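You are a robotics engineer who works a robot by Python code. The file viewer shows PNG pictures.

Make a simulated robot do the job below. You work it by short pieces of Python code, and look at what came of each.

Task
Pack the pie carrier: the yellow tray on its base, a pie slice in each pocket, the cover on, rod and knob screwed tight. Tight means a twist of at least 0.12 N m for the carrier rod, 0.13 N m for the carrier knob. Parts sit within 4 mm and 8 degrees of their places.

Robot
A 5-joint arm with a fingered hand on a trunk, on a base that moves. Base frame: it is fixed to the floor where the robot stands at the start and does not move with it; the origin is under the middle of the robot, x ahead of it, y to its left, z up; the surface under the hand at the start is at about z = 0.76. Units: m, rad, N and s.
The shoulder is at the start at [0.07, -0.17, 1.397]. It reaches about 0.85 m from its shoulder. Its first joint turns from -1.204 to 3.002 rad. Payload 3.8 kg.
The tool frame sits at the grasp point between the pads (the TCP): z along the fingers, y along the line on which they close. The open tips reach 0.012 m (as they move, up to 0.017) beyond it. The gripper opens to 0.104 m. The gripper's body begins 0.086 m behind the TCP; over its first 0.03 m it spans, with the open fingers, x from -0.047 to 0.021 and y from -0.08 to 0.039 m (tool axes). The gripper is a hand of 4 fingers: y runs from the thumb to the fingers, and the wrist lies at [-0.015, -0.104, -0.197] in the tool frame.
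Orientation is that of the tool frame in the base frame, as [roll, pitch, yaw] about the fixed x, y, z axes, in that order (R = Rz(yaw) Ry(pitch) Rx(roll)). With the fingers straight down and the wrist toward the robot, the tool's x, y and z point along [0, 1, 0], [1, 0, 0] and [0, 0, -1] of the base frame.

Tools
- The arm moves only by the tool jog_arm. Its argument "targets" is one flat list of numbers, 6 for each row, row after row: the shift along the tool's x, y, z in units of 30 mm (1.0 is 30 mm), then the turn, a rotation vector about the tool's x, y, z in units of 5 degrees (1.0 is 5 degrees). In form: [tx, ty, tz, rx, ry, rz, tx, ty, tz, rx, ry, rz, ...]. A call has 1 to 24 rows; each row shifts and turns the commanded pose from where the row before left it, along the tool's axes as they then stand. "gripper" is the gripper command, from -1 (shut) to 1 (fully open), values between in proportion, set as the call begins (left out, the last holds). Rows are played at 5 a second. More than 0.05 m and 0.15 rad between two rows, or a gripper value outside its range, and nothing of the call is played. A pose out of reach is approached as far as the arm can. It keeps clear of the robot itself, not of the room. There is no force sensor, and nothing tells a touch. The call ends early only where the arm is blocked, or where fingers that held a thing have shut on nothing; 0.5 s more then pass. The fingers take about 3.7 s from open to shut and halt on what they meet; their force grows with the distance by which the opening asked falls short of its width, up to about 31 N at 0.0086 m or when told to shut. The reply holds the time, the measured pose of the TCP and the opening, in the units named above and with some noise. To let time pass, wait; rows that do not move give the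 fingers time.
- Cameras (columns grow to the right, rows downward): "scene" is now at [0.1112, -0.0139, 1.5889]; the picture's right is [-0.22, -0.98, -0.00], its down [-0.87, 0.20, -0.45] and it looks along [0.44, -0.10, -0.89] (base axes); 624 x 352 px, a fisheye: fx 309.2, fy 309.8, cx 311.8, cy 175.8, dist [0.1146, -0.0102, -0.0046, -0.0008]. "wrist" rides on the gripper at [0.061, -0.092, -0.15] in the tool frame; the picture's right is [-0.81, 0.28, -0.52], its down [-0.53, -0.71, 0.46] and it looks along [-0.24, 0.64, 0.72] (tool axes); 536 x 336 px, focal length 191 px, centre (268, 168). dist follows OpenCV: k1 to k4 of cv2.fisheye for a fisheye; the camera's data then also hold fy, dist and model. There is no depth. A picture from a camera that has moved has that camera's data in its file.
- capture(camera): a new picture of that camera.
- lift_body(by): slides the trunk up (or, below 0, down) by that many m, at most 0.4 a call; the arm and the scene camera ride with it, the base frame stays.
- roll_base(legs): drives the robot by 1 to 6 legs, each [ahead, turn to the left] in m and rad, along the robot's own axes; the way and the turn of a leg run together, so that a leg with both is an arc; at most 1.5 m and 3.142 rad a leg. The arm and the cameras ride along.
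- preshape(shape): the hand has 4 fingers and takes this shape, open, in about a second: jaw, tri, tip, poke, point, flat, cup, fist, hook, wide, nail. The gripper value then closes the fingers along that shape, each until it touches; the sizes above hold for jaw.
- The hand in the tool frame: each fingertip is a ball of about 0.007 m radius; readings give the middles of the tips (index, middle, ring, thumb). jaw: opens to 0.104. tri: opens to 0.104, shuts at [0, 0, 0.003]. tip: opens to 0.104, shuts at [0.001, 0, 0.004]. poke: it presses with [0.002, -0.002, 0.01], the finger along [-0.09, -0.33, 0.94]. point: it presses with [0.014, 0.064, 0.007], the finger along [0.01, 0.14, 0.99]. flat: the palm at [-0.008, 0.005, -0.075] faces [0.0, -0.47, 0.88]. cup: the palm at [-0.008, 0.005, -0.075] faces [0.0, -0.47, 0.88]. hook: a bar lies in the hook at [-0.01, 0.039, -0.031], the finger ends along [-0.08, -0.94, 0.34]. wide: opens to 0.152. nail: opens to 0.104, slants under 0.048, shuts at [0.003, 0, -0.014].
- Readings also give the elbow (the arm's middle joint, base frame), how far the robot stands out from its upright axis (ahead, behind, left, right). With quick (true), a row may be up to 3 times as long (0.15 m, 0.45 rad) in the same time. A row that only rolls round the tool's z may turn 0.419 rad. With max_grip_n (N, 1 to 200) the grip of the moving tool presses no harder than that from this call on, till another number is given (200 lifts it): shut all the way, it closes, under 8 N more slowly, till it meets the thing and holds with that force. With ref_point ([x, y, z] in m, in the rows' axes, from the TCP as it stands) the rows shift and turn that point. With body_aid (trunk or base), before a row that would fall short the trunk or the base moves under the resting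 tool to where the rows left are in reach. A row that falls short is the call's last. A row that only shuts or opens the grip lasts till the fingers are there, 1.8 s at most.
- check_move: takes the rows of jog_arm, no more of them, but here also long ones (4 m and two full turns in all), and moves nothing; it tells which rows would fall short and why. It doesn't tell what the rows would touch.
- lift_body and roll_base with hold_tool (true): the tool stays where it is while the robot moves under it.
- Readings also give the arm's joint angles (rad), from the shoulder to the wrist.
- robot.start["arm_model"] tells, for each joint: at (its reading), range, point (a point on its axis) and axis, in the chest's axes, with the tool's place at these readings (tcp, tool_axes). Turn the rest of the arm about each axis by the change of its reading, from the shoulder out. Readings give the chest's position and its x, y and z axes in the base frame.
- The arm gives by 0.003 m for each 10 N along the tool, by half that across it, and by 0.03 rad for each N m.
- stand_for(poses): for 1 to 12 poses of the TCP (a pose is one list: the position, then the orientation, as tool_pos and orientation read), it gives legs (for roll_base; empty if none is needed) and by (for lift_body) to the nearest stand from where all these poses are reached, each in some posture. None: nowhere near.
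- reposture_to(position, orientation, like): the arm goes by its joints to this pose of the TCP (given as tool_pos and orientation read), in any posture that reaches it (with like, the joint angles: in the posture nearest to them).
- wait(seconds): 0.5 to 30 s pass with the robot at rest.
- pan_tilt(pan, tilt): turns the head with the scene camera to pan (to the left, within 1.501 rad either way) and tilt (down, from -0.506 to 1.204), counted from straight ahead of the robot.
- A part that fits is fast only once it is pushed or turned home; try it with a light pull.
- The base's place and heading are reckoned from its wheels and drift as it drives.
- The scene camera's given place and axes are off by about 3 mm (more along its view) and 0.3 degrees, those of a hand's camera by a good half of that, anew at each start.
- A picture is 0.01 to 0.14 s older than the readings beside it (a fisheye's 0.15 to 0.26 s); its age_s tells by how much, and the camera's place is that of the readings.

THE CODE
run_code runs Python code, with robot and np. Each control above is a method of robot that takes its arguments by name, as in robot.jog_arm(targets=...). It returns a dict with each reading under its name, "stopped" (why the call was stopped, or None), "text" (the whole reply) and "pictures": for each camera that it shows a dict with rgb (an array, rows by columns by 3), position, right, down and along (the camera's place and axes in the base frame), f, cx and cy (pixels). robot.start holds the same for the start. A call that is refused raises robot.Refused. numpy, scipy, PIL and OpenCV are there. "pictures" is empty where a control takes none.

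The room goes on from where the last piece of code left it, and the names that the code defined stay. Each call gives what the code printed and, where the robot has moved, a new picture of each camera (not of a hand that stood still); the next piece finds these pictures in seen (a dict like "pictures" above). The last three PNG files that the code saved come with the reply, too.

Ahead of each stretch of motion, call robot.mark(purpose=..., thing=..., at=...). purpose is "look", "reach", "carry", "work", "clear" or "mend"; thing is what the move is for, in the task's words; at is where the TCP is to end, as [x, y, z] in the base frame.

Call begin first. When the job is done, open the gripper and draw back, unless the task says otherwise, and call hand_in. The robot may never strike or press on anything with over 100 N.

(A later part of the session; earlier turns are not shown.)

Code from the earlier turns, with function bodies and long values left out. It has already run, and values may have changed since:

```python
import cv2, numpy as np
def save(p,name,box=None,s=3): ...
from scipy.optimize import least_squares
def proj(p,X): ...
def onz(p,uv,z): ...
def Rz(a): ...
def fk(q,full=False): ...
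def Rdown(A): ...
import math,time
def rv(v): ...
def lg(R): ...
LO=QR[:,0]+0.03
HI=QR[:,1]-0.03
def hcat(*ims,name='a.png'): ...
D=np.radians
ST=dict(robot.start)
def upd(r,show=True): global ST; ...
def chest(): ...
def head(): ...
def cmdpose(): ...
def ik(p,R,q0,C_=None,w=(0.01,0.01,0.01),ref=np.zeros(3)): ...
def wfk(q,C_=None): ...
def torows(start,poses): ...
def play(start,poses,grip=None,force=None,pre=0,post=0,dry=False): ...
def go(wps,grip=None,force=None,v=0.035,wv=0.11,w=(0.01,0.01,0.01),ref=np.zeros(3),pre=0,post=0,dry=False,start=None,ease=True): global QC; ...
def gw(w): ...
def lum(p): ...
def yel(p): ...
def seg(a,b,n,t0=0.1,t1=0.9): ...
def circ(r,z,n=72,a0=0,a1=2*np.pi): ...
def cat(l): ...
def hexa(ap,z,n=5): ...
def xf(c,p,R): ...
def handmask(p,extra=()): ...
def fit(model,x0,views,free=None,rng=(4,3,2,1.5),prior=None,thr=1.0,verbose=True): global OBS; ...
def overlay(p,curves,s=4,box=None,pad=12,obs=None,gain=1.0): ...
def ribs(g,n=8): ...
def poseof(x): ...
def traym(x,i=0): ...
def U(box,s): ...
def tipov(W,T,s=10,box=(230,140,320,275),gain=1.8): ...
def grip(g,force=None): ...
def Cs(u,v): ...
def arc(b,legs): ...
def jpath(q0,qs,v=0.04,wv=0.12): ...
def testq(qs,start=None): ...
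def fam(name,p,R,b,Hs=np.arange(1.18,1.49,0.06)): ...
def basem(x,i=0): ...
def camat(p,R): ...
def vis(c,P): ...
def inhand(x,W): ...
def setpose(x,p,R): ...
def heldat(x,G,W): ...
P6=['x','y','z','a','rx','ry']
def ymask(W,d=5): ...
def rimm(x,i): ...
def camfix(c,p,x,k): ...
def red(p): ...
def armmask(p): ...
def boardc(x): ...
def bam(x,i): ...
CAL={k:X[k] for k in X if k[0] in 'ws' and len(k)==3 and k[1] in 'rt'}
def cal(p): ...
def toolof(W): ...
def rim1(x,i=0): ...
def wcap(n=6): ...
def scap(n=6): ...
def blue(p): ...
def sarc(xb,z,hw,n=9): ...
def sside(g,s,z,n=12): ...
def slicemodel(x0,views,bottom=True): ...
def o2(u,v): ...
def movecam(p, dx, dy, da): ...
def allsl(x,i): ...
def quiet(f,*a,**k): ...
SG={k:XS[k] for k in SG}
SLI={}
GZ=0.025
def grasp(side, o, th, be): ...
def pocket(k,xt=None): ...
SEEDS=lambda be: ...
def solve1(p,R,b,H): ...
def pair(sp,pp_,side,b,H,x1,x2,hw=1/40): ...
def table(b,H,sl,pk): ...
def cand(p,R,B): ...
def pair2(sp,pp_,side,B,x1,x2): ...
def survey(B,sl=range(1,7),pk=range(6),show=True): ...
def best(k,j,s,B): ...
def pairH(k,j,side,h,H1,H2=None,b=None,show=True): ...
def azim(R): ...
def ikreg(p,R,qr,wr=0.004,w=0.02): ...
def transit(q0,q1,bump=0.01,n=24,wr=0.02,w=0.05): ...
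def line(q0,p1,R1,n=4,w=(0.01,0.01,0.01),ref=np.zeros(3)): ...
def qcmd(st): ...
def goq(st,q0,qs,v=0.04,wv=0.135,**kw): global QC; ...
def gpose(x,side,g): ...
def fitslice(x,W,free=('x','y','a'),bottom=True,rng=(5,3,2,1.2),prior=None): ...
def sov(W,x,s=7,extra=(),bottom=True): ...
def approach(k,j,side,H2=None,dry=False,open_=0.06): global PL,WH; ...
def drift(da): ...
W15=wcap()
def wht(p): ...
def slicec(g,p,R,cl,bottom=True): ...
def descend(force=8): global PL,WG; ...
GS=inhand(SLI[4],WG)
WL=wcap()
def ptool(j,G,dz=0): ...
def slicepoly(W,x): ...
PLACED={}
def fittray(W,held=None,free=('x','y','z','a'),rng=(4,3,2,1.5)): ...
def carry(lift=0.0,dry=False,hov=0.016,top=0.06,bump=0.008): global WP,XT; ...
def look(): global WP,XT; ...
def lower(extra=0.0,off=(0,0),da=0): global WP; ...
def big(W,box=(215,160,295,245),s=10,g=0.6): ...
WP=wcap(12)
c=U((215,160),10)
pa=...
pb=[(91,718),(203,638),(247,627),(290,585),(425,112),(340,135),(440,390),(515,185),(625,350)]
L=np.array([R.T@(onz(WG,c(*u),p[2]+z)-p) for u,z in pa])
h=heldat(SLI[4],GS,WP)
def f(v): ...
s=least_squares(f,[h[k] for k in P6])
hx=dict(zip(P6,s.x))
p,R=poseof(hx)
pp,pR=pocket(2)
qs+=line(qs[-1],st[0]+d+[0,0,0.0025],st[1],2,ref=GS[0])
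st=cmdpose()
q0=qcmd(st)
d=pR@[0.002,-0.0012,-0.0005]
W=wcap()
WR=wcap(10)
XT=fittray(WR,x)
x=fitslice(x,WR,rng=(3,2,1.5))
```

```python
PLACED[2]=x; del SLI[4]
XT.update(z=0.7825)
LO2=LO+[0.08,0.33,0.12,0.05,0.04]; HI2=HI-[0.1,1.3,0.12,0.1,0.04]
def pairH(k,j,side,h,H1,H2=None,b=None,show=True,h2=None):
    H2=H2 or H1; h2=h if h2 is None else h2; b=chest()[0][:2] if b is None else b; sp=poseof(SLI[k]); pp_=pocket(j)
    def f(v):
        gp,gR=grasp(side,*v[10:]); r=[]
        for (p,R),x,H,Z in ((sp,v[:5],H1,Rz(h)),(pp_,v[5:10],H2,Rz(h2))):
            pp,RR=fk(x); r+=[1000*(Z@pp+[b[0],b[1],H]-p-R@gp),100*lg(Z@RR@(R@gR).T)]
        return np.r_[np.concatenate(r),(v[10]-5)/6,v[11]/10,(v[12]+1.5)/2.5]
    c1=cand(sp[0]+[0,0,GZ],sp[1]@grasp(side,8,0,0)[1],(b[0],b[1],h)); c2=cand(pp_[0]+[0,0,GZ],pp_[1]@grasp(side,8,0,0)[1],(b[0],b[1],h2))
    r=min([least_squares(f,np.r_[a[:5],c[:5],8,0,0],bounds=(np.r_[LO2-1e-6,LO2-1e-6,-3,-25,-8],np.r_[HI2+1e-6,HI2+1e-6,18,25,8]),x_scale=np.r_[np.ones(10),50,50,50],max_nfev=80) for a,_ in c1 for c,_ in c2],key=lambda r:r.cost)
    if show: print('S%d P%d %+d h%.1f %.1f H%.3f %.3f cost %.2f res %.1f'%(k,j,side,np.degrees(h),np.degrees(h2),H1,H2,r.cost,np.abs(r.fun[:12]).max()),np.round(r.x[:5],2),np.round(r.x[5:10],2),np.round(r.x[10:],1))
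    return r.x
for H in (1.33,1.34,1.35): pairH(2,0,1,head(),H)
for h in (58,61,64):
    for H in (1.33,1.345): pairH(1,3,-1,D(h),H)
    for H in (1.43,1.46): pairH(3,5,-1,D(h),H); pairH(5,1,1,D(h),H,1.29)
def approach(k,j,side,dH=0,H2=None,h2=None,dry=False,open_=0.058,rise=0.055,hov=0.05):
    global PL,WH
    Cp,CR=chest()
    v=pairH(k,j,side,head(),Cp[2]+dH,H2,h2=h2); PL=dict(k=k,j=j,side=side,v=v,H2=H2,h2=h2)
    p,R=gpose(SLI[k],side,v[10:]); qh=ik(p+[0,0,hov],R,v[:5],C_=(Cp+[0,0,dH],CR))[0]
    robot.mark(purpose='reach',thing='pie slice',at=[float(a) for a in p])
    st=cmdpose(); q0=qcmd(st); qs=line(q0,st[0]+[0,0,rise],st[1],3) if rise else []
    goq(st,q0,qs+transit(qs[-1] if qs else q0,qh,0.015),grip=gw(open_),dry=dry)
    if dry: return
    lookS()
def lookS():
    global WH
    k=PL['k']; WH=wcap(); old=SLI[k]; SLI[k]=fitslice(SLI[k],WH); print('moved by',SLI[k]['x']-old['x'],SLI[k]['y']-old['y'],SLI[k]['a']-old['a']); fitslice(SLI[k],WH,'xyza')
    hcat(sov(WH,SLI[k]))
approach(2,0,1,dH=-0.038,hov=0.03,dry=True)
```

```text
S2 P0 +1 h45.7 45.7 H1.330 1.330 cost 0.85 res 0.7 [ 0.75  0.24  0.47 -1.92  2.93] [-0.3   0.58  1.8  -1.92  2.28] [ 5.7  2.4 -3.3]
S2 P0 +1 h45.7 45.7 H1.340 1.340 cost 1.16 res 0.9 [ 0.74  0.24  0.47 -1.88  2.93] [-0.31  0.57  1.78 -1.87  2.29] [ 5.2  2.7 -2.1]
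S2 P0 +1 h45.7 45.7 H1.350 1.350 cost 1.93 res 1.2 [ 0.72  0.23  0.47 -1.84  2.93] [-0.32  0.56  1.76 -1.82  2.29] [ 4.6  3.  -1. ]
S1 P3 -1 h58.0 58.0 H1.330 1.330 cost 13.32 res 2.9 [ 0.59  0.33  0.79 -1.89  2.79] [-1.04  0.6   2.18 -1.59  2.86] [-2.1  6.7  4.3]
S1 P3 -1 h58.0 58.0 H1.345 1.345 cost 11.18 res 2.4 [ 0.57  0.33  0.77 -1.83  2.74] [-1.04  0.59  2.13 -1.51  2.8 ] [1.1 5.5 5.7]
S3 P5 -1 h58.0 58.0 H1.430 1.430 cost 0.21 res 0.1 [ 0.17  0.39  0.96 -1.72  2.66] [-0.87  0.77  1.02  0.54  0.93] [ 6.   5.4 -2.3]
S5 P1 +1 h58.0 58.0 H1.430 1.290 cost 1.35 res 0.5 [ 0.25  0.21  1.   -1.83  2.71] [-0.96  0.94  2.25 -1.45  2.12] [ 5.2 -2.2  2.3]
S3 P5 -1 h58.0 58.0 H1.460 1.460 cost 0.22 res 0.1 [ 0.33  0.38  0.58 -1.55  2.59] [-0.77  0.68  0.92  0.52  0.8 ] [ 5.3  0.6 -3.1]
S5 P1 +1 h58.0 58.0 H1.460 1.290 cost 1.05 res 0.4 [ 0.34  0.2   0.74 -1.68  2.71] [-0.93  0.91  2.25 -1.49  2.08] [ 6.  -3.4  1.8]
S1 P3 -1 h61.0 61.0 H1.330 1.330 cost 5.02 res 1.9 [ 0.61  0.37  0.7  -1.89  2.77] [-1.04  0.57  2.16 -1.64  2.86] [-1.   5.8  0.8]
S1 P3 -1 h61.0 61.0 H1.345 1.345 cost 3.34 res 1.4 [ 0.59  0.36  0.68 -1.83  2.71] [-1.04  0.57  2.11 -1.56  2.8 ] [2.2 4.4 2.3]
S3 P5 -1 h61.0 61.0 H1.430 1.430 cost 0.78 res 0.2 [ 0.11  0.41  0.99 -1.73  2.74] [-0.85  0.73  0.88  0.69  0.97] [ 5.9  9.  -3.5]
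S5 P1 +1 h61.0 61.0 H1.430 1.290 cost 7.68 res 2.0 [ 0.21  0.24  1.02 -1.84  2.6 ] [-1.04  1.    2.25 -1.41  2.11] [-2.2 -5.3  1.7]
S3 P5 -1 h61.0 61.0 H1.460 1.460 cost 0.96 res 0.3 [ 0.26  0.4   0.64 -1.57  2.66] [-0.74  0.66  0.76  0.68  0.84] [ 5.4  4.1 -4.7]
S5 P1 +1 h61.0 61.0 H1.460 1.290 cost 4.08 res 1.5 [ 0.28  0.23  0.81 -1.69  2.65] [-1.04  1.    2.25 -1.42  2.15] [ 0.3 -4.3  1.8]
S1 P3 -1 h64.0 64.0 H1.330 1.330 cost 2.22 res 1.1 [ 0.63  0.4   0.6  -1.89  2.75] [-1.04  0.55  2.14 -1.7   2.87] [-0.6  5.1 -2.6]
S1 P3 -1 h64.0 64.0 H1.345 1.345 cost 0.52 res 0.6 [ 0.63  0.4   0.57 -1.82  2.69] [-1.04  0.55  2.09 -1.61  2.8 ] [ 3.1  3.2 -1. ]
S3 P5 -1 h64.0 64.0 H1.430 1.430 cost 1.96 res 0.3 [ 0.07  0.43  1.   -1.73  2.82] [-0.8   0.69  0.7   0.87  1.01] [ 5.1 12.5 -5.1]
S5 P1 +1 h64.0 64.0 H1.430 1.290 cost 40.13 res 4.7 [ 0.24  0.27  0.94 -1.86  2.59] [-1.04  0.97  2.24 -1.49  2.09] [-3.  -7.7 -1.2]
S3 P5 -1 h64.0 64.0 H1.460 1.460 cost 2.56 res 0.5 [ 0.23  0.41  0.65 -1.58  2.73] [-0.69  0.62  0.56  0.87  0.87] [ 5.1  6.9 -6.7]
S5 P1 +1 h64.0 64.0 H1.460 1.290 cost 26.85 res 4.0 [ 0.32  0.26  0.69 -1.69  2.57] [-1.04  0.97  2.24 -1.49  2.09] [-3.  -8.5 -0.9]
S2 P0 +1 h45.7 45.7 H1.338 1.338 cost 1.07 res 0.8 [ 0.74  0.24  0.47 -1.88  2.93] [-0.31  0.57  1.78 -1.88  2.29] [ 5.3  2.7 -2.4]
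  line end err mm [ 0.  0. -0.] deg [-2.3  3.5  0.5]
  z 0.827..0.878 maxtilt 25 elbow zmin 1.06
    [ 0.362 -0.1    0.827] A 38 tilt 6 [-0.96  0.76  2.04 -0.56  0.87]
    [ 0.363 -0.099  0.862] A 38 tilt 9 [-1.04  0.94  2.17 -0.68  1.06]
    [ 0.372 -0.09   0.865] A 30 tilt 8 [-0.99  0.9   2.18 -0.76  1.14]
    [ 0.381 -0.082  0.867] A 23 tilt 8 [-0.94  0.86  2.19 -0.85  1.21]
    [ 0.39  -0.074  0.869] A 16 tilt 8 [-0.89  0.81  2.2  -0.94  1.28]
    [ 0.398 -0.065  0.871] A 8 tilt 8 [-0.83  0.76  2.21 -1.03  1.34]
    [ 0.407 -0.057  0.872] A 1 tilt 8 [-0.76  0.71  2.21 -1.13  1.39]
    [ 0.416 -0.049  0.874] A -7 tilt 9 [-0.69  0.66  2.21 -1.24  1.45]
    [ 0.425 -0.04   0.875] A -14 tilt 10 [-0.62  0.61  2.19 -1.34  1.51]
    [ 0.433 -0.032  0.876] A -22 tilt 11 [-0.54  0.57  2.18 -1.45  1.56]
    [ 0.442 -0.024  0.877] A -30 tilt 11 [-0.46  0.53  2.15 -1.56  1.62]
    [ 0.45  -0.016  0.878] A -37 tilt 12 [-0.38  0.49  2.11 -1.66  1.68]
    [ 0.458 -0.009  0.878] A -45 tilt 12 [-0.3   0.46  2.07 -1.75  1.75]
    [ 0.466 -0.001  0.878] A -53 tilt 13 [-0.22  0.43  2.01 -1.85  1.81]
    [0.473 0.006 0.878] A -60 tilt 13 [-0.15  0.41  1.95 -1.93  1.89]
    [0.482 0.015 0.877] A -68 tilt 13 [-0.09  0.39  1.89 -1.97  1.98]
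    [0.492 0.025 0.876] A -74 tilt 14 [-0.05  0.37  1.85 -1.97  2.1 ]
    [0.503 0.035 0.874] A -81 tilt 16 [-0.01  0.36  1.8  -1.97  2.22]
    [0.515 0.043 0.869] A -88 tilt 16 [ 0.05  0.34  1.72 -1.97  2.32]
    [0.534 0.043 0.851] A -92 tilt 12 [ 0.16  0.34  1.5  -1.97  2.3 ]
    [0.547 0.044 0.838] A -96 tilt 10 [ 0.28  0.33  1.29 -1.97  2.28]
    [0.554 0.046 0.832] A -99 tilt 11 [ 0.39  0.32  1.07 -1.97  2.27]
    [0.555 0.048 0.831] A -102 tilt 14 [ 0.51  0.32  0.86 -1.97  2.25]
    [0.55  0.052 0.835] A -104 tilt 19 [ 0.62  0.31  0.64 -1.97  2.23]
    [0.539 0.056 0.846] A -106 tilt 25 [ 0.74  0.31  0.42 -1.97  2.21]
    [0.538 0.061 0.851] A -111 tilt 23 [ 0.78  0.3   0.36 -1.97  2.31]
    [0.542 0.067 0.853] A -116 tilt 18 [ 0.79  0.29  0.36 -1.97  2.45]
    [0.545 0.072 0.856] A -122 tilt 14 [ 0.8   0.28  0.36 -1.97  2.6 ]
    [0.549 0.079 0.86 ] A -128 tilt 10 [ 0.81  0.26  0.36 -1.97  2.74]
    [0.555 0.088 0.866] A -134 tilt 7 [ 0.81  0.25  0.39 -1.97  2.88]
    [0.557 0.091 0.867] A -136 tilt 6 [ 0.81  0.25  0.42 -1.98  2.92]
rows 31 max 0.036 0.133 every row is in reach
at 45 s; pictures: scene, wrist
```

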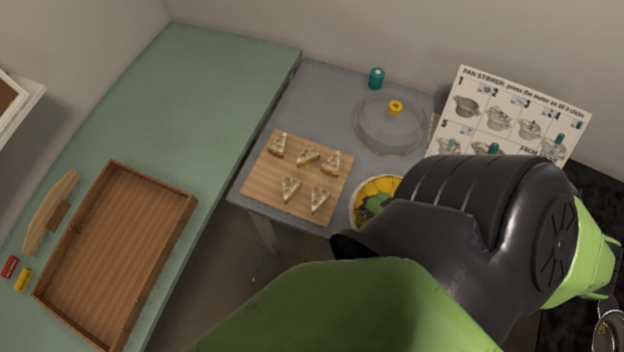

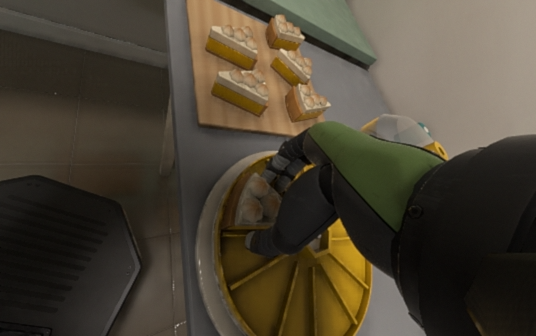

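```python
from scipy.sparse import lil_matrix
def transit(q0,q1,zmin=0.865,n=14,wt=1.2,obst=((0.70,-0.15,0.19),)):
    C_=chest(); (p0,R0),(p1,R1)=wfk(q0,C_),wfk(q1,C_); us=np.linspace(0,1,n+1)
    up=[R0[2]+u*(R1[2]-R0[2]) for u in us]
    def f(v):
        Q=np.vstack([q0,v.reshape(-1,5),q1]); F=[wfk(q,C_) for q in Q]; P=np.array([a for a,_ in F]); o=[]
        for i in range(1,n+1):
            o+=[(Q[i]-Q[i-1])*2,(P[i]-P[i-1])*14]
            if i<n: o+=[wt*(F[i][1][2]-up[i]),[60*min(P[i,2]-zmin,0),sum(30*min(math.hypot(P[i,0]-a,P[i,1]-b)-r,0) for a,b,r in obst)]]
        return np.concatenate(o)
    sp=lil_matrix((13*(n-1)+8,5*(n-1)),dtype=int)
    for i in range(1,n+1): sp[13*(i-1):13*i,max(5*(i-2),0):5*i]=1
    lo=np.tile(LO+0.005,n-1); hi=np.tile(HI-0.005,n-1)
    s=least_squares(f,np.clip(np.ravel([q0+u*(q1-q0) for u in us[1:-1]]),lo+1e-3,hi-1e-3),bounds=(lo,hi),jac_sparsity=sp,max_nfev=150)
    return list(s.x.reshape(-1,5))+[q1]
def approach(k,j,side,dH=0,H2=None,h2=None,dry=False,open_=0.058,rise=0.05,hov=0.05,zmin=0.865):
    global PL,WH
    Cp,CR=chest()
    v=pairH(k,j,side,head(),Cp[2]+dH,H2,h2=h2); PL=dict(k=k,j=j,side=side,v=v,H2=H2,h2=h2)
    p,R=gpose(SLI[k],side,v[10:]); qh=ik(p+[0,0,hov],R,v[:5],C_=(Cp+[0,0,dH],CR))[0]
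    robot.mark(purpose='reach',thing='pie slice',at=[float(a) for a in p])
    st=cmdpose(); q0=qcmd(st); qs=line(q0,st[0]+[0,0,rise],st[1],3) if rise else []
    goq(st,q0,qs+transit(qs[-1] if qs else q0,qh,zmin),grip=gw(open_),dry=dry,wv=0.145)
    if dry: return
    lookS()
def carry(lift=0.0,dry=False,hov=0.016,top=0.05,zmin=0.866):
    global WP,XT
    j=PL['j']; robot.mark(purpose='carry',thing='pie slice',at=[float(a) for a in ptool(j,GS)[0]])
    st=cmdpose(); q0=qcmd(st); qs=line(q0,st[0]+[0,0,lift],st[1],3) if lift else []
    qh=ik(*ptool(j,GS,top),PL['v'][5:10],ref=GS[0])[0]
    qs+=transit(qs[-1] if qs else q0,qh,zmin); qs+=line(qh,*ptool(j,GS,hov),3,ref=GS[0])
    goq(st,q0,qs,v=0.033,dry=dry)
    if dry: return
    look()
approach(2,0,1,dH=-0.038,hov=0.03,dry=True)
```

```text
S2 P0 +1 h45.7 45.7 H1.338 1.338 cost 1.07 res 0.8 [ 0.74  0.24  0.47 -1.88  2.93] [-0.31  0.57  1.78 -1.88  2.29] [ 5.3  2.7 -2.4]
  line end err mm [ 0.  0. -0.] deg [-1.8  3.1  0.5]
  z 0.827..0.867 maxtilt 8 elbow zmin 1.08
    [ 0.362 -0.1    0.827] A 38 tilt 6 [-0.97  0.76  2.04 -0.56  0.87]
    [ 0.367 -0.097  0.858] A 37 tilt 8 [-1.02  0.91  2.15 -0.68  1.04]
    [ 0.388 -0.088  0.863] A 28 tilt 7 [-0.94  0.88  2.17 -0.81  1.12]
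    [ 0.406 -0.081  0.864] A 20 tilt 6 [-0.87  0.84  2.16 -0.91  1.19]
    [ 0.422 -0.075  0.865] A 12 tilt 6 [-0.8   0.79  2.15 -1.01  1.26]
    [ 0.439 -0.069  0.865] A 4 tilt 5 [-0.72  0.75  2.13 -1.1   1.33]
    [ 0.455 -0.063  0.865] A -4 tilt 5 [-0.64  0.71  2.1  -1.2   1.39]
    [ 0.47  -0.057  0.865] A -13 tilt 5 [-0.56  0.67  2.07 -1.29  1.46]
    [ 0.485 -0.052  0.865] A -21 tilt 5 [-0.48  0.64  2.03 -1.39  1.52]
    [ 0.499 -0.045  0.865] A -29 tilt 6 [-0.39  0.6   1.99 -1.48  1.59]
    [ 0.513 -0.039  0.864] A -37 tilt 7 [-0.31  0.58  1.93 -1.56  1.66]
    [ 0.526 -0.032  0.865] A -45 tilt 7 [-0.22  0.55  1.87 -1.64  1.73]
    [ 0.538 -0.026  0.864] A -54 tilt 8 [-0.13  0.52  1.8  -1.72  1.81]
    [ 0.549 -0.018  0.864] A -62 tilt 8 [-0.05  0.5   1.71 -1.79  1.89]
    [ 0.56  -0.01   0.864] A -70 tilt 8 [ 0.04  0.47  1.62 -1.85  1.97]
    [ 0.57  -0.001  0.864] A -78 tilt 8 [ 0.13  0.45  1.52 -1.9   2.06]
    [0.579 0.01  0.865] A -87 tilt 8 [ 0.22  0.43  1.41 -1.94  2.15]
    [0.588 0.022 0.864] A -95 tilt 8 [ 0.32  0.41  1.28 -1.96  2.25]
    [0.596 0.035 0.864] A -103 tilt 7 [ 0.41  0.38  1.13 -1.97  2.37]
    [0.601 0.049 0.864] A -111 tilt 6 [ 0.51  0.36  0.97 -1.97  2.48]
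    [0.597 0.062 0.864] A -119 tilt 4 [ 0.61  0.33  0.8  -1.97  2.61]
    [0.585 0.075 0.864] A -127 tilt 1 [ 0.7   0.3   0.63 -1.97  2.74]
    [0.564 0.088 0.866] A -134 tilt 5 [ 0.78  0.26  0.47 -1.98  2.88]
    [0.557 0.091 0.867] A -136 tilt 6 [ 0.81  0.25  0.42 -1.98  2.92]
rows 24 max 0.032 0.144 every row is in reach
at 45 s; pictures: scene, wrist
```

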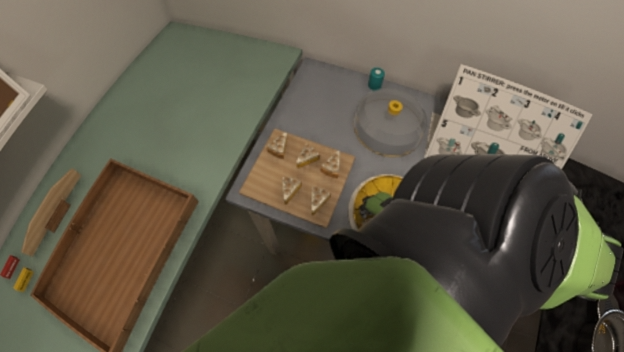

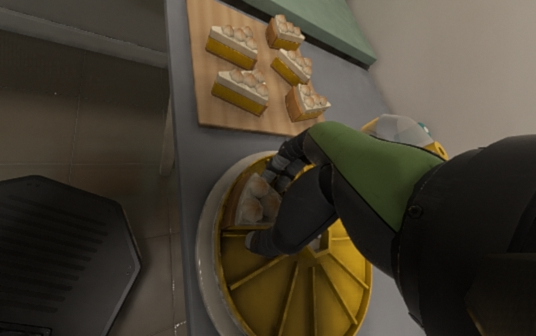

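```python
approach(2,0,1,dH=-0.038,hov=0.03,rise=0.053)
W16=WH; S16=scap(); T16=dict(ST); print(wfk(QC)[0],toolof(WH)[0])
for k in (3,5,6):
    n=fitslice(SLI[k],WH); print(n['x']-SLI[k]['x'],n['y']-SLI[k]['y'])
save(WH,'b.png',None,3)
```

```text
S2 P0 +1 h45.7 45.7 H1.338 1.338 cost 1.07 res 0.8 [ 0.74  0.24  0.47 -1.88  2.93] [-0.31  0.57  1.78 -1.88  2.29] [ 5.3  2.7 -2.4]
  line end err mm [ 0.  0. -0.] deg [-2.1  3.3  0.5]
  z 0.827..0.867 maxtilt 9 elbow zmin 1.08
rows 24 max 0.034 0.145 every row is in reach
t 50.7 tcp [0.558, 0.0917, 0.8684] A -135.5 z [-0.06  -0.09  -0.994] w 0.0582 q [ 0.805  0.246  0.428 -1.983  2.923] chest [0.0006, 0.0005, 1.3761] h 45.68
x=0.5589(0.0001)  y=0.0943(0.0002)  a=141.1146(0.4631)
moved by 0.002686122563878679 0.002745201601866143 -0.12040285550227736
x=0.5582(0.0005)  y=0.0940(0.0003)  z=0.7719(0.0011)  a=141.2588(0.4489)
[0.5572 0.0911 0.867 ] [0.5589 0.091  0.8671]
x=0.5311(0.0002)  y=0.0221(0.0002)  a=-18.8562(0.3031)
0.00049578075036949 0.004340849525166626
x=0.4496(0.0000)  y=0.1305(0.0000)  a=170.3679(0.0000)
0.0 0.0
x=0.4227(0.0024)  y=0.0117(0.0016)  a=127.7319(0.0000)
-0.0031532456229071415 -0.037587599749373646
at 51 s; pictures: scene, wrist, a.png, b.png
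```

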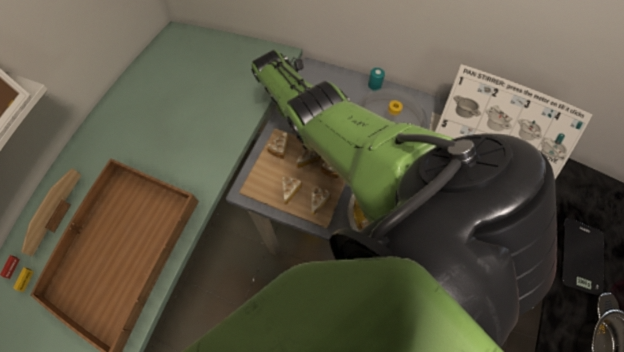

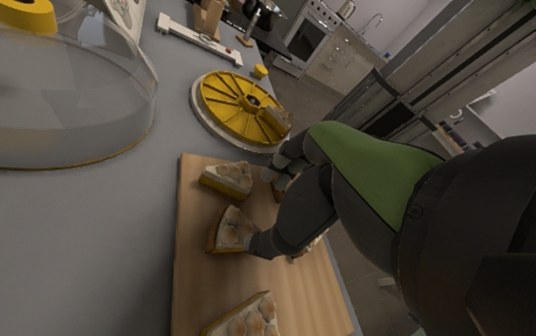

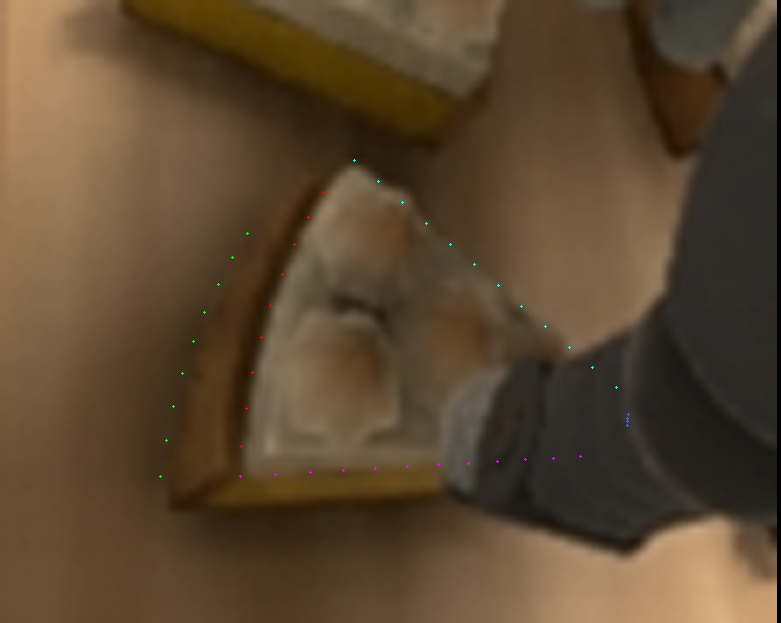

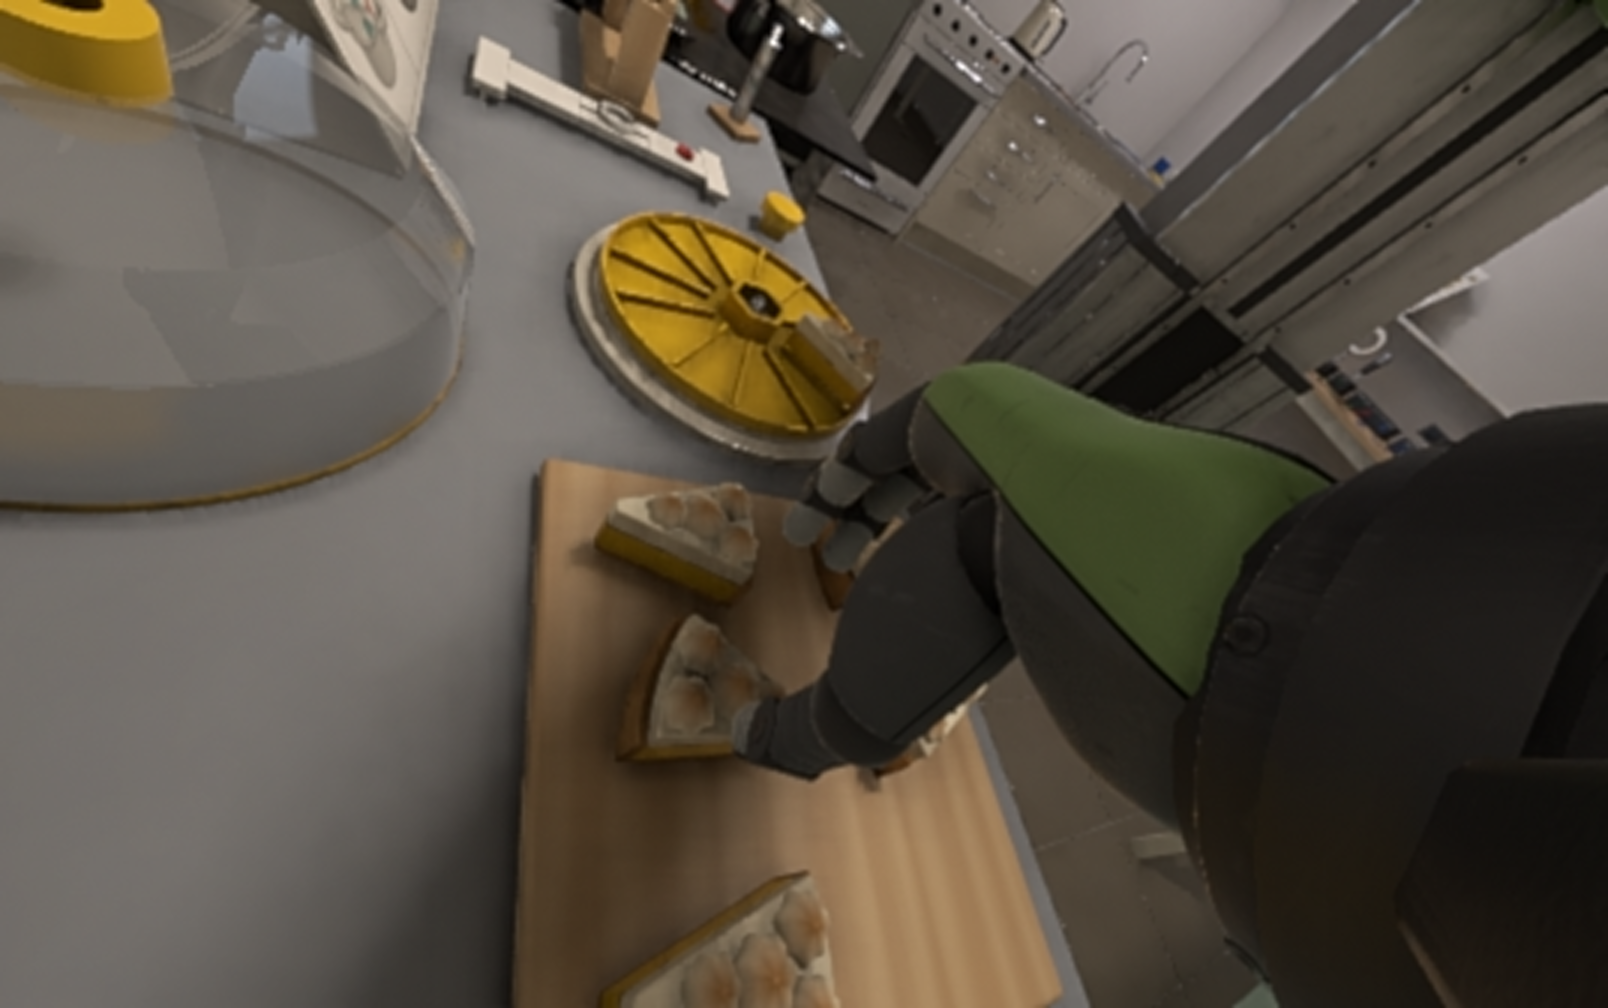

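```python
def slicec(g,p,R,cl,bottom=True):
    o=[]
    for s in (1,-1):
        v=(cl-[0,s*0.0185,0])@np.array([0.342,s*0.94,0])/cl[2]
        if v<0.03 or v>0.3: o.append((*sside(g,s,g['H']),'in',blue))
        if v>0.03: o.append((*sside(g,s,g['H1']),'in',wht))
        if v>0.15 and bottom: o.append((*sside(g,s,0),'out',wht))
    vb=(-0.026-cl[0])/cl[2]
    o.append((*sarc(g['xb'],g['H'] if vb<0.05 else g['H1']+0.001,0.023),'in',blue if vb<0.05 else wht))
    if vb>0.15 and bottom: o.append((*sarc(g['xc'],0,0.023),'out',wht))
    z=g['H'] if (cl[0]-0.043)/cl[2]<0.05 else g['H1']
    o.append((*seg([g['xa'],-0.001,z],[g['xa'],0.001,z],4,0,1),'in',blue))
    return [(*xf(c,p,R),c[2],c[3]) for c in o]
heldpoly=[(220,232),(228,195),(255,168),(300,160),(300,240)]
V2=[(dict(W15),[1,2,3,5,6],1),(dict(WL,mask=handmask(WL,[heldpoly])),[5,2],0),(dict(WR,mask=handmask(WR,[heldpoly])),[1,2,3,5,6],1),(dict(W16,mask=handmask(W16,[slicepoly(W16,PLACED[2])])),[1,2,3],1)]
V2=[(dict(w,**w['raw']),a,b) for w,a,b in V2]
S_0={k:dict(v) for k,v in SLI.items()}; S_0[2].update(x=0.5574,y=0.0928)
def ba2(x,i):
    w,ks,t=V2[i]; o=[]
    for k in ks:
        p,R=poseof(S_0[k]); o+=slicec(x,np.array([x['x%d'%k],x['y%d'%k],x['sz']]),Rz(D(x['a%d'%k])),R.T@(w['position']-p))
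    if t: o+=traym(x)[:2]
    return [(*camfix(c,w,x,'w'),c[2],c[3]) for c in o]
Y={**XT,**SG,**{k:v for k,v in CAL.items() if k[0]=='w'},'sz':0.7733}
for k in S_0: Y.update({n+str(k):S_0[k][n] for n in 'xya'})
pr={k:(CAL[k],0.0008) if k[1]=='r' else (0,0.0012) for k in CAL if k[0]=='w'}
Y=quiet(fit,ba2,Y,[v[0] for v in V2],free=['x','y','z','a','sz','w','xb','xc','H','H1']+list(pr)+[n+str(k) for k in S_0 for n in 'xya'],prior=pr,rng=(4,3,2,1.5))
hcat(overlay(V2[3][0],ba2(Y,3),4,(170,50,320,336),gain=1.5),overlay(V2[0][0],ba2(Y,0),4,(110,50,360,336),gain=1.3))
```

```text
x=0.4094(0.0001)  y=-0.1509(0.0001)  z=0.8069(0.0011)  a=14.1886(0.0536)  sz=0.7942(0.0011)  w=0.0193(0.0001)  xb=-0.0242(0.0002)  xc=-0.0289(0.0002)  H=0.0324(0.0001)  H1=0.0212(0.0001)  wrx=0.0017(0.0005)  wtx=0.0080(0.0006)  wry=-0.0078(0.0008)  wty=-0.0113(0.0006)  wrz=-0.0049(0.0005)  wtz=-0.0173(0.0007)  x1=0.5840(0.0003)  y1=0.1831(0.0001)  a1=-22.3965(0.1742)  x2=0.5587(0.0002)  y2=0.0946(0.0002)  a2=140.8132(0.1870)  x3=0.5328(0.0002)  y3=0.0202(0.0001)  a3=-18.9587(0.2079)  x5=0.4511(0.0002)  y5=0.1341(0.0001)  a5=169.8760(0.1783)  x6=0.4258(0.0002)  y6=0.0530(0.0001)  a6=163.9637(0.1776)
at 51 s; pictures: a.png
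```

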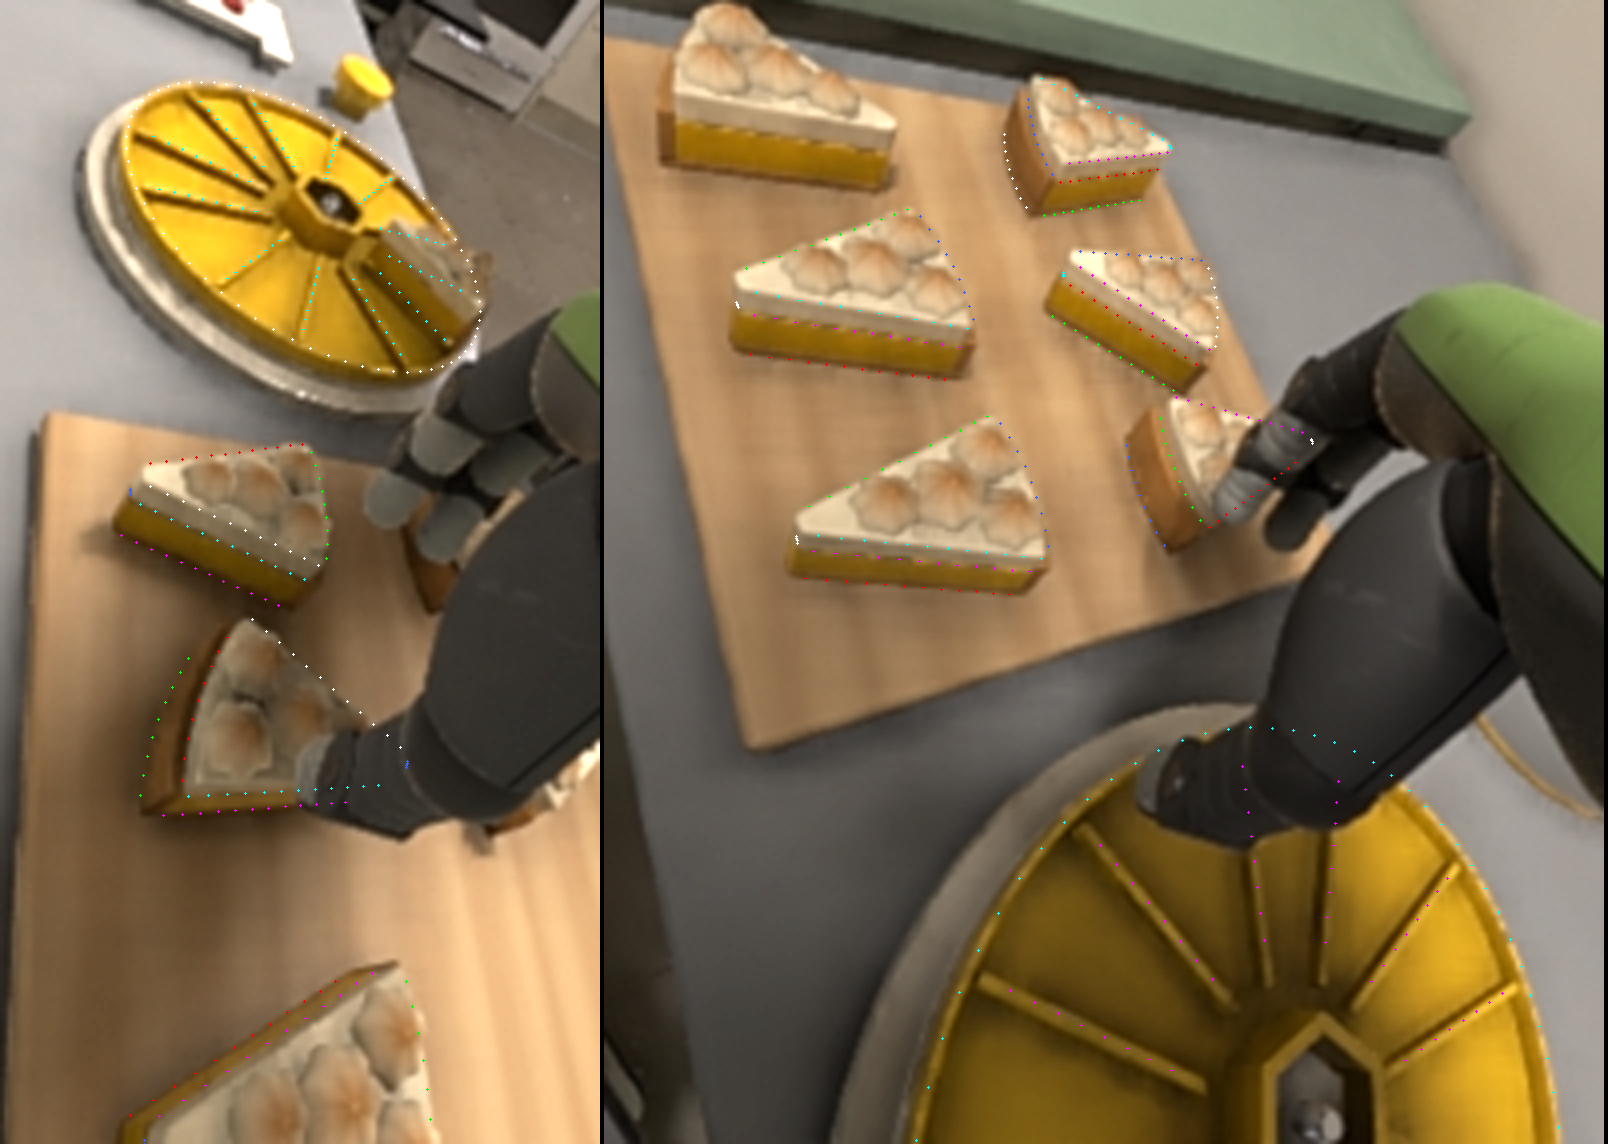

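```python
upd(robot.lift_body(by=-0.038)); lookS(); print(ST['fingertips'])
hcat(sov(WH,SLI[2]),big(WH,(190,140,310,270),6))
```

```text
t 51.7 tcp [0.5582, 0.0902, 0.8303] A -135.7 z [-0.061 -0.089 -0.994] w 0.0582 q [ 0.812  0.248  0.41  -1.97   2.923] chest [-0.0001, -0.0004, 1.34] h 45.68
x=0.5572(0.0002)  y=0.0946(0.0002)  a=141.1860(0.5154)
moved by -0.001764943156825849 0.0002508436013609616 0.07138188389052402
x=0.5565(0.0006)  y=0.0942(0.0003)  z=0.7724(0.0009)  a=141.1425(0.4817)
[[0.0091, 0.0361, 0.0046], [-0.0091, 0.0363, 0.004], [-0.0256, -0.0069, -0.0551], [0.0004, -0.0369, 0.0027]]
at 52 s; pictures: scene, wrist, a.png
```

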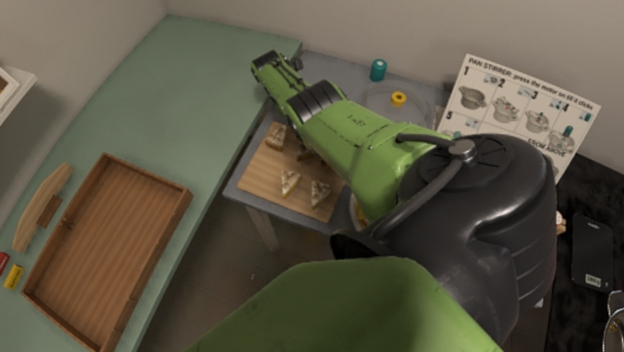

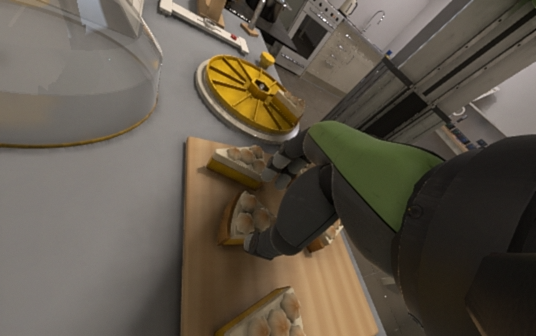

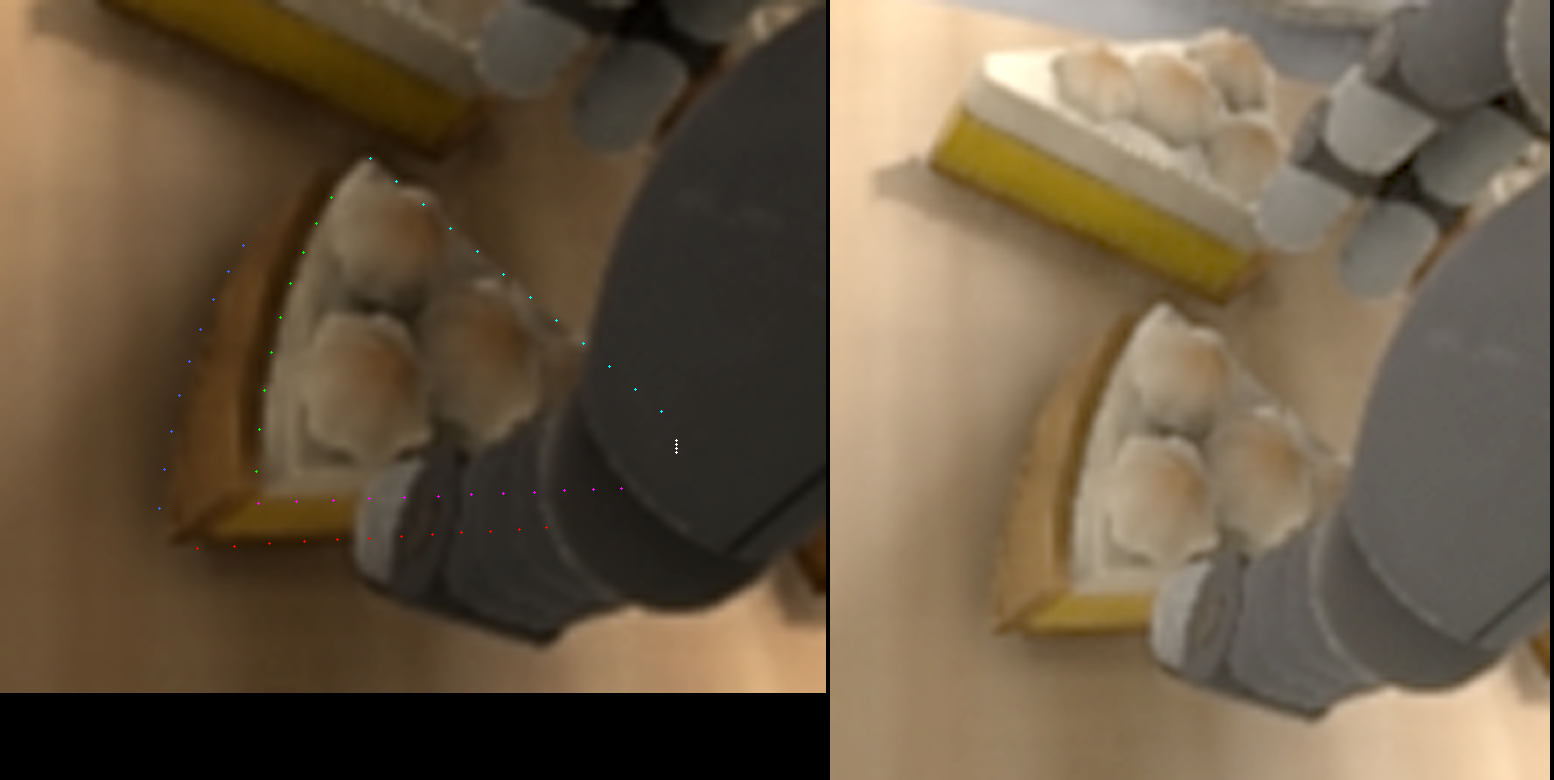

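```python
def grasp(side,o,th,be):
    R=Rdown(D(side*(90-o)))@rv([D(be),0,0])@rv([0,D(th),0])
    c=np.array([-0.002,side*0.001,GZ-0.004+0.026*abs(math.sin(D(be)))*0.5])
    return c-R@[0,0,0.004],R
def descend(force=8):
    global WG,WB,PL
    k=PL['k']; v=PL['v']=pairH(k,PL['j'],PL['side'],head(),chest()[0][2],PL['H2'],h2=PL['h2'])
    p,R=gpose(SLI[k],PL['side'],v[10:]); st=cmdpose(); q0=qcmd(st); e=st[0]-toolof(WH)[0]; print('cmd-meas',e); e[2]=0; pa=p+0.6*e
    qs=line(q0,pa+[0,0,0.7*(st[0][2]-p[2])],R,2); qs+=line(qs[-1],pa,R,3)
    goq(st,q0,qs,v=0.016); WB=wcap(); print('aim',p,'at',toolof(WB)[0]); fitslice(SLI[k],WB,rng=(2,1.5))
    grip(-1,force); WG=wcap(10); SLI[k]=fitslice(SLI[k],WG,rng=(3,2,1.5))
    hcat(bigov(WB,SLI[k]),bigov(WG,SLI[k]))
def wire(x):
    p,R=poseof(x); o=[]; g=SG
    for z,xb in((0,g['xc']),(g['H1'],g['xc']),(g['H1'],g['xb']),(g['H'],g['xb'])):
        hw=g['w']-g['t']*(xb+0.004); a=sarc(xb,z,hw,9)[0]; ha=g['w']-g['t']*g['xa']
        o.append(np.vstack([a,[g['xa'],-ha,z],[g['xa'],ha,z],a[:1]])@R.T+p)
    return o
def draw(im,W,polys,box,s,cols=((0,255,255),(255,0,255),(255,0,0),(0,0,255))):
    for i,P in enumerate(polys):
        u=(proj(W,P)-box[:2]+.5)*s-.5; cv2.polylines(im,[np.round(u*16).astype(np.int32)],False,cols[i%len(cols)],1,cv2.LINE_AA,4)
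    return im
def bigov(W,x,box=(210,160,295,250),s=10): return draw(big(W,box,s),W,wire(x),box,s)
descend()
```

```text
S2 P0 +1 h45.7 45.7 H1.340 1.340 cost 2.19 res 1.3 [ 0.74  0.23  0.47 -1.87  2.93] [-0.31  0.57  1.78 -1.87  2.28] [ 4.9  2.8 -1.8]
cmd-meas [0.     0.0013 0.0007]
  line end err mm [ 0.  0. -0.] deg [-0.4  1.  -0.5]
  line end err mm [-0. -0.  0.] deg [ 0.8 -0.1 -0.3]
  z 0.799..0.826 maxtilt 5 elbow zmin 1.12
rows 4 max 0.012 0.044 every row is in reach
t 52.8 tcp [0.5587, 0.092, 0.7988] A -134.2 z [ 0.016 -0.045 -0.999] w 0.0582 q [ 0.75   0.234  0.447 -1.864  2.936] chest [0.0001, -0.0003, 1.3401] h 45.68
aim [0.558  0.0928 0.7987] at [0.5583 0.0935 0.7983]
x=0.5573(0.0002)  y=0.0953(0.0002)  a=141.5603(0.4610)
t 55.1 tcp [0.5567, 0.0949, 0.7991] A -134.2 z [ 0.016 -0.045 -0.999] w 0.0339 q [ 0.749  0.232  0.452 -1.864  2.937] chest [0.0002, -0.0002, 1.3401] h 45.68
[[0.0091, 0.0242, 0.0041], [-0.0092, 0.0199, 0.0039], [-0.0253, -0.0055, -0.064], [-0.0003, -0.0277, 0.0029]]
x=0.5596(0.0002)  y=0.0958(0.0002)  a=141.2557(0.5422)
at 55 s; pictures: scene, wrist, a.png
```

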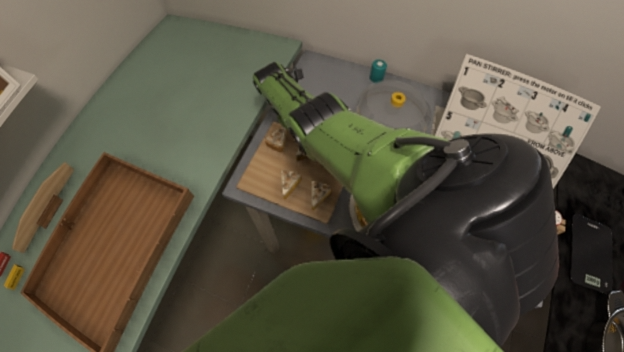

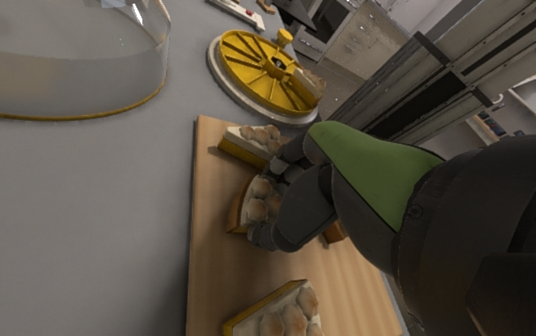

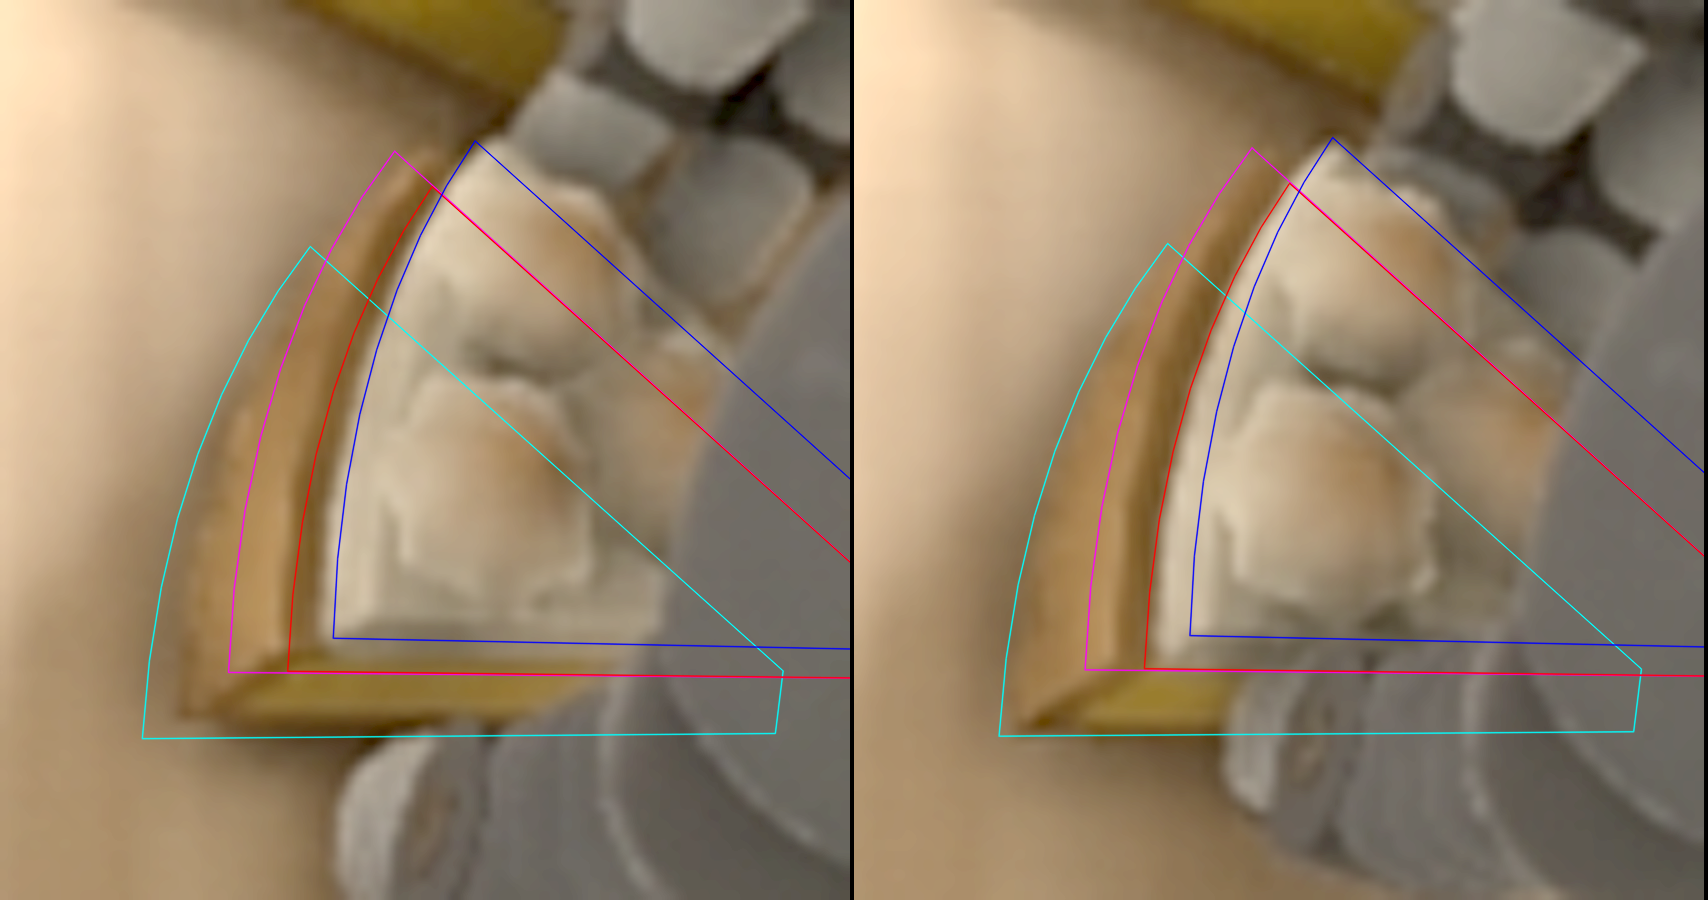

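```python
SG.update(w=0.0190)
SP={'b':(-0.0238,0.0278,0),'w1':(-0.0191,0.0257,0.0226),'w':(-0.0191,0.0257,0.0325),'c':(-0.0236,0.0278,0.0226),'ab':(0.0428,0.003,0),'a1':(0.0428,0.003,0.0226),'aw':(0.0428,0.003,0.0325)}
def pnp(W,x0,pts,lines=(),sz=0.001,st=0.02,box=(210,160),s=10):
    c=U(box,s); x0=dict({'rx':0,'ry':0},**x0)
    def f(v):
        p,R=poseof(dict(zip(P6,v))); r=[proj(W,R@(np.array(SP[n])*[1,sd,1])+p)-c(*u) for n,sd,u in pts]
        for sd,z,u in lines:
            a,b=proj(W,np.array([[-0.02,sd*0.0264,z],[0.04,sd*0.004,z]])@R.T+p); t=(b-a)/np.linalg.norm(b-a); d=c(*u)-a; r.append([1.5*(t[0]*d[1]-t[1]*d[0])])
        return np.r_[np.concatenate(r),0.5*(v[2]-x0['z'])/sz,0.5*(v[3]-x0['a'])/2,0.5*(v[4]-x0['rx'])/st,0.5*(v[5]-x0['ry'])/st]
    r=least_squares(f,[x0[k] for k in P6],x_scale=[.001,.001,.001,1,.02,.02]); print('pnp',r.x,np.round(r.fun,1)); return dict(zip(P6,map(float,r.x)))
SLI[2]=pnp(WG,SLI[2],[('b',-1,(161,728)),('w1',-1,(302,668)),('w',-1,(350,630)),('w',1,(478,143)),('c',1,(412,160))],[(-1,0,(360,733))],sz=0.0005,st=0.005)
GS=inhand(SLI[2],WG); print(GS[0])
carry(lift=0.058,zmin=0.862,dry=True)
```

```text
pnp [  0.5586   0.0963   0.7731 141.3565   0.0009   0.0005] [-0.2  0.7  0.1 -0.3 -0.1  0.2  0.7  0.1 -0.4 -0.5  0.2 -0.2  0.   0.1  0. ]
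[-0.0029 -0.0026  0.0244]
  line end err mm [ 7.3  3.  -9.1] deg [-3.6  3.4 -4.4]
  line end err mm [-0.  0. -0.] deg [-2.3 -1.3  0.5]
  z 0.812..0.862 maxtilt 12 elbow zmin 1.04
    [0.559 0.094 0.812] A -134 tilt 3 [ 0.73  0.24  0.54 -1.94  2.93]
    [0.559 0.094 0.833] A -135 tilt 6 [ 0.81  0.24  0.42 -1.98  2.92]
    [0.576 0.094 0.852] A -138 tilt 5 [ 0.87  0.27  0.37 -1.98  2.94]
    [0.603 0.084 0.861] A -134 tilt 2 [ 0.85  0.31  0.46 -1.97  2.85]
    [0.624 0.069 0.861] A -128 tilt 3 [ 0.77  0.35  0.63 -1.97  2.72]
    [0.635 0.057 0.861] A -121 tilt 6 [ 0.68  0.38  0.79 -1.97  2.62]
    [0.638 0.046 0.861] A -114 tilt 9 [ 0.58  0.4   0.96 -1.97  2.52]
    [0.634 0.035 0.861] A -107 tilt 10 [ 0.48  0.42  1.13 -1.97  2.43]
    [0.623 0.024 0.861] A -100 tilt 11 [ 0.37  0.44  1.29 -1.97  2.35]
    [0.604 0.012 0.861] A -92 tilt 12 [ 0.25  0.46  1.46 -1.97  2.28]
    [ 0.58  -0.006  0.861] A -86 tilt 11 [ 0.12  0.48  1.63 -1.97  2.23]
    [ 0.558 -0.028  0.861] A -81 tilt 10 [ 0.01  0.51  1.75 -1.97  2.21]
    [ 0.539 -0.053  0.862] A -79 tilt 9 [-0.1   0.55  1.84 -1.97  2.21]
    [ 0.523 -0.08   0.862] A -77 tilt 8 [-0.19  0.59  1.9  -1.97  2.23]
    [ 0.508 -0.107  0.861] A -77 tilt 8 [-0.28  0.62  1.95 -1.97  2.27]
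    [ 0.49  -0.132  0.856] A -78 tilt 8 [-0.36  0.64  1.97 -1.98  2.32]
    [ 0.487 -0.137  0.83 ] A -80 tilt 6 [-0.33  0.6   1.87 -1.94  2.3 ]
    [ 0.487 -0.137  0.82 ] A -81 tilt 5 [-0.32  0.59  1.83 -1.92  2.29]
rows 18 max 0.031 0.128 every row is in reach
at 55 s; pictures: scene, wrist
```

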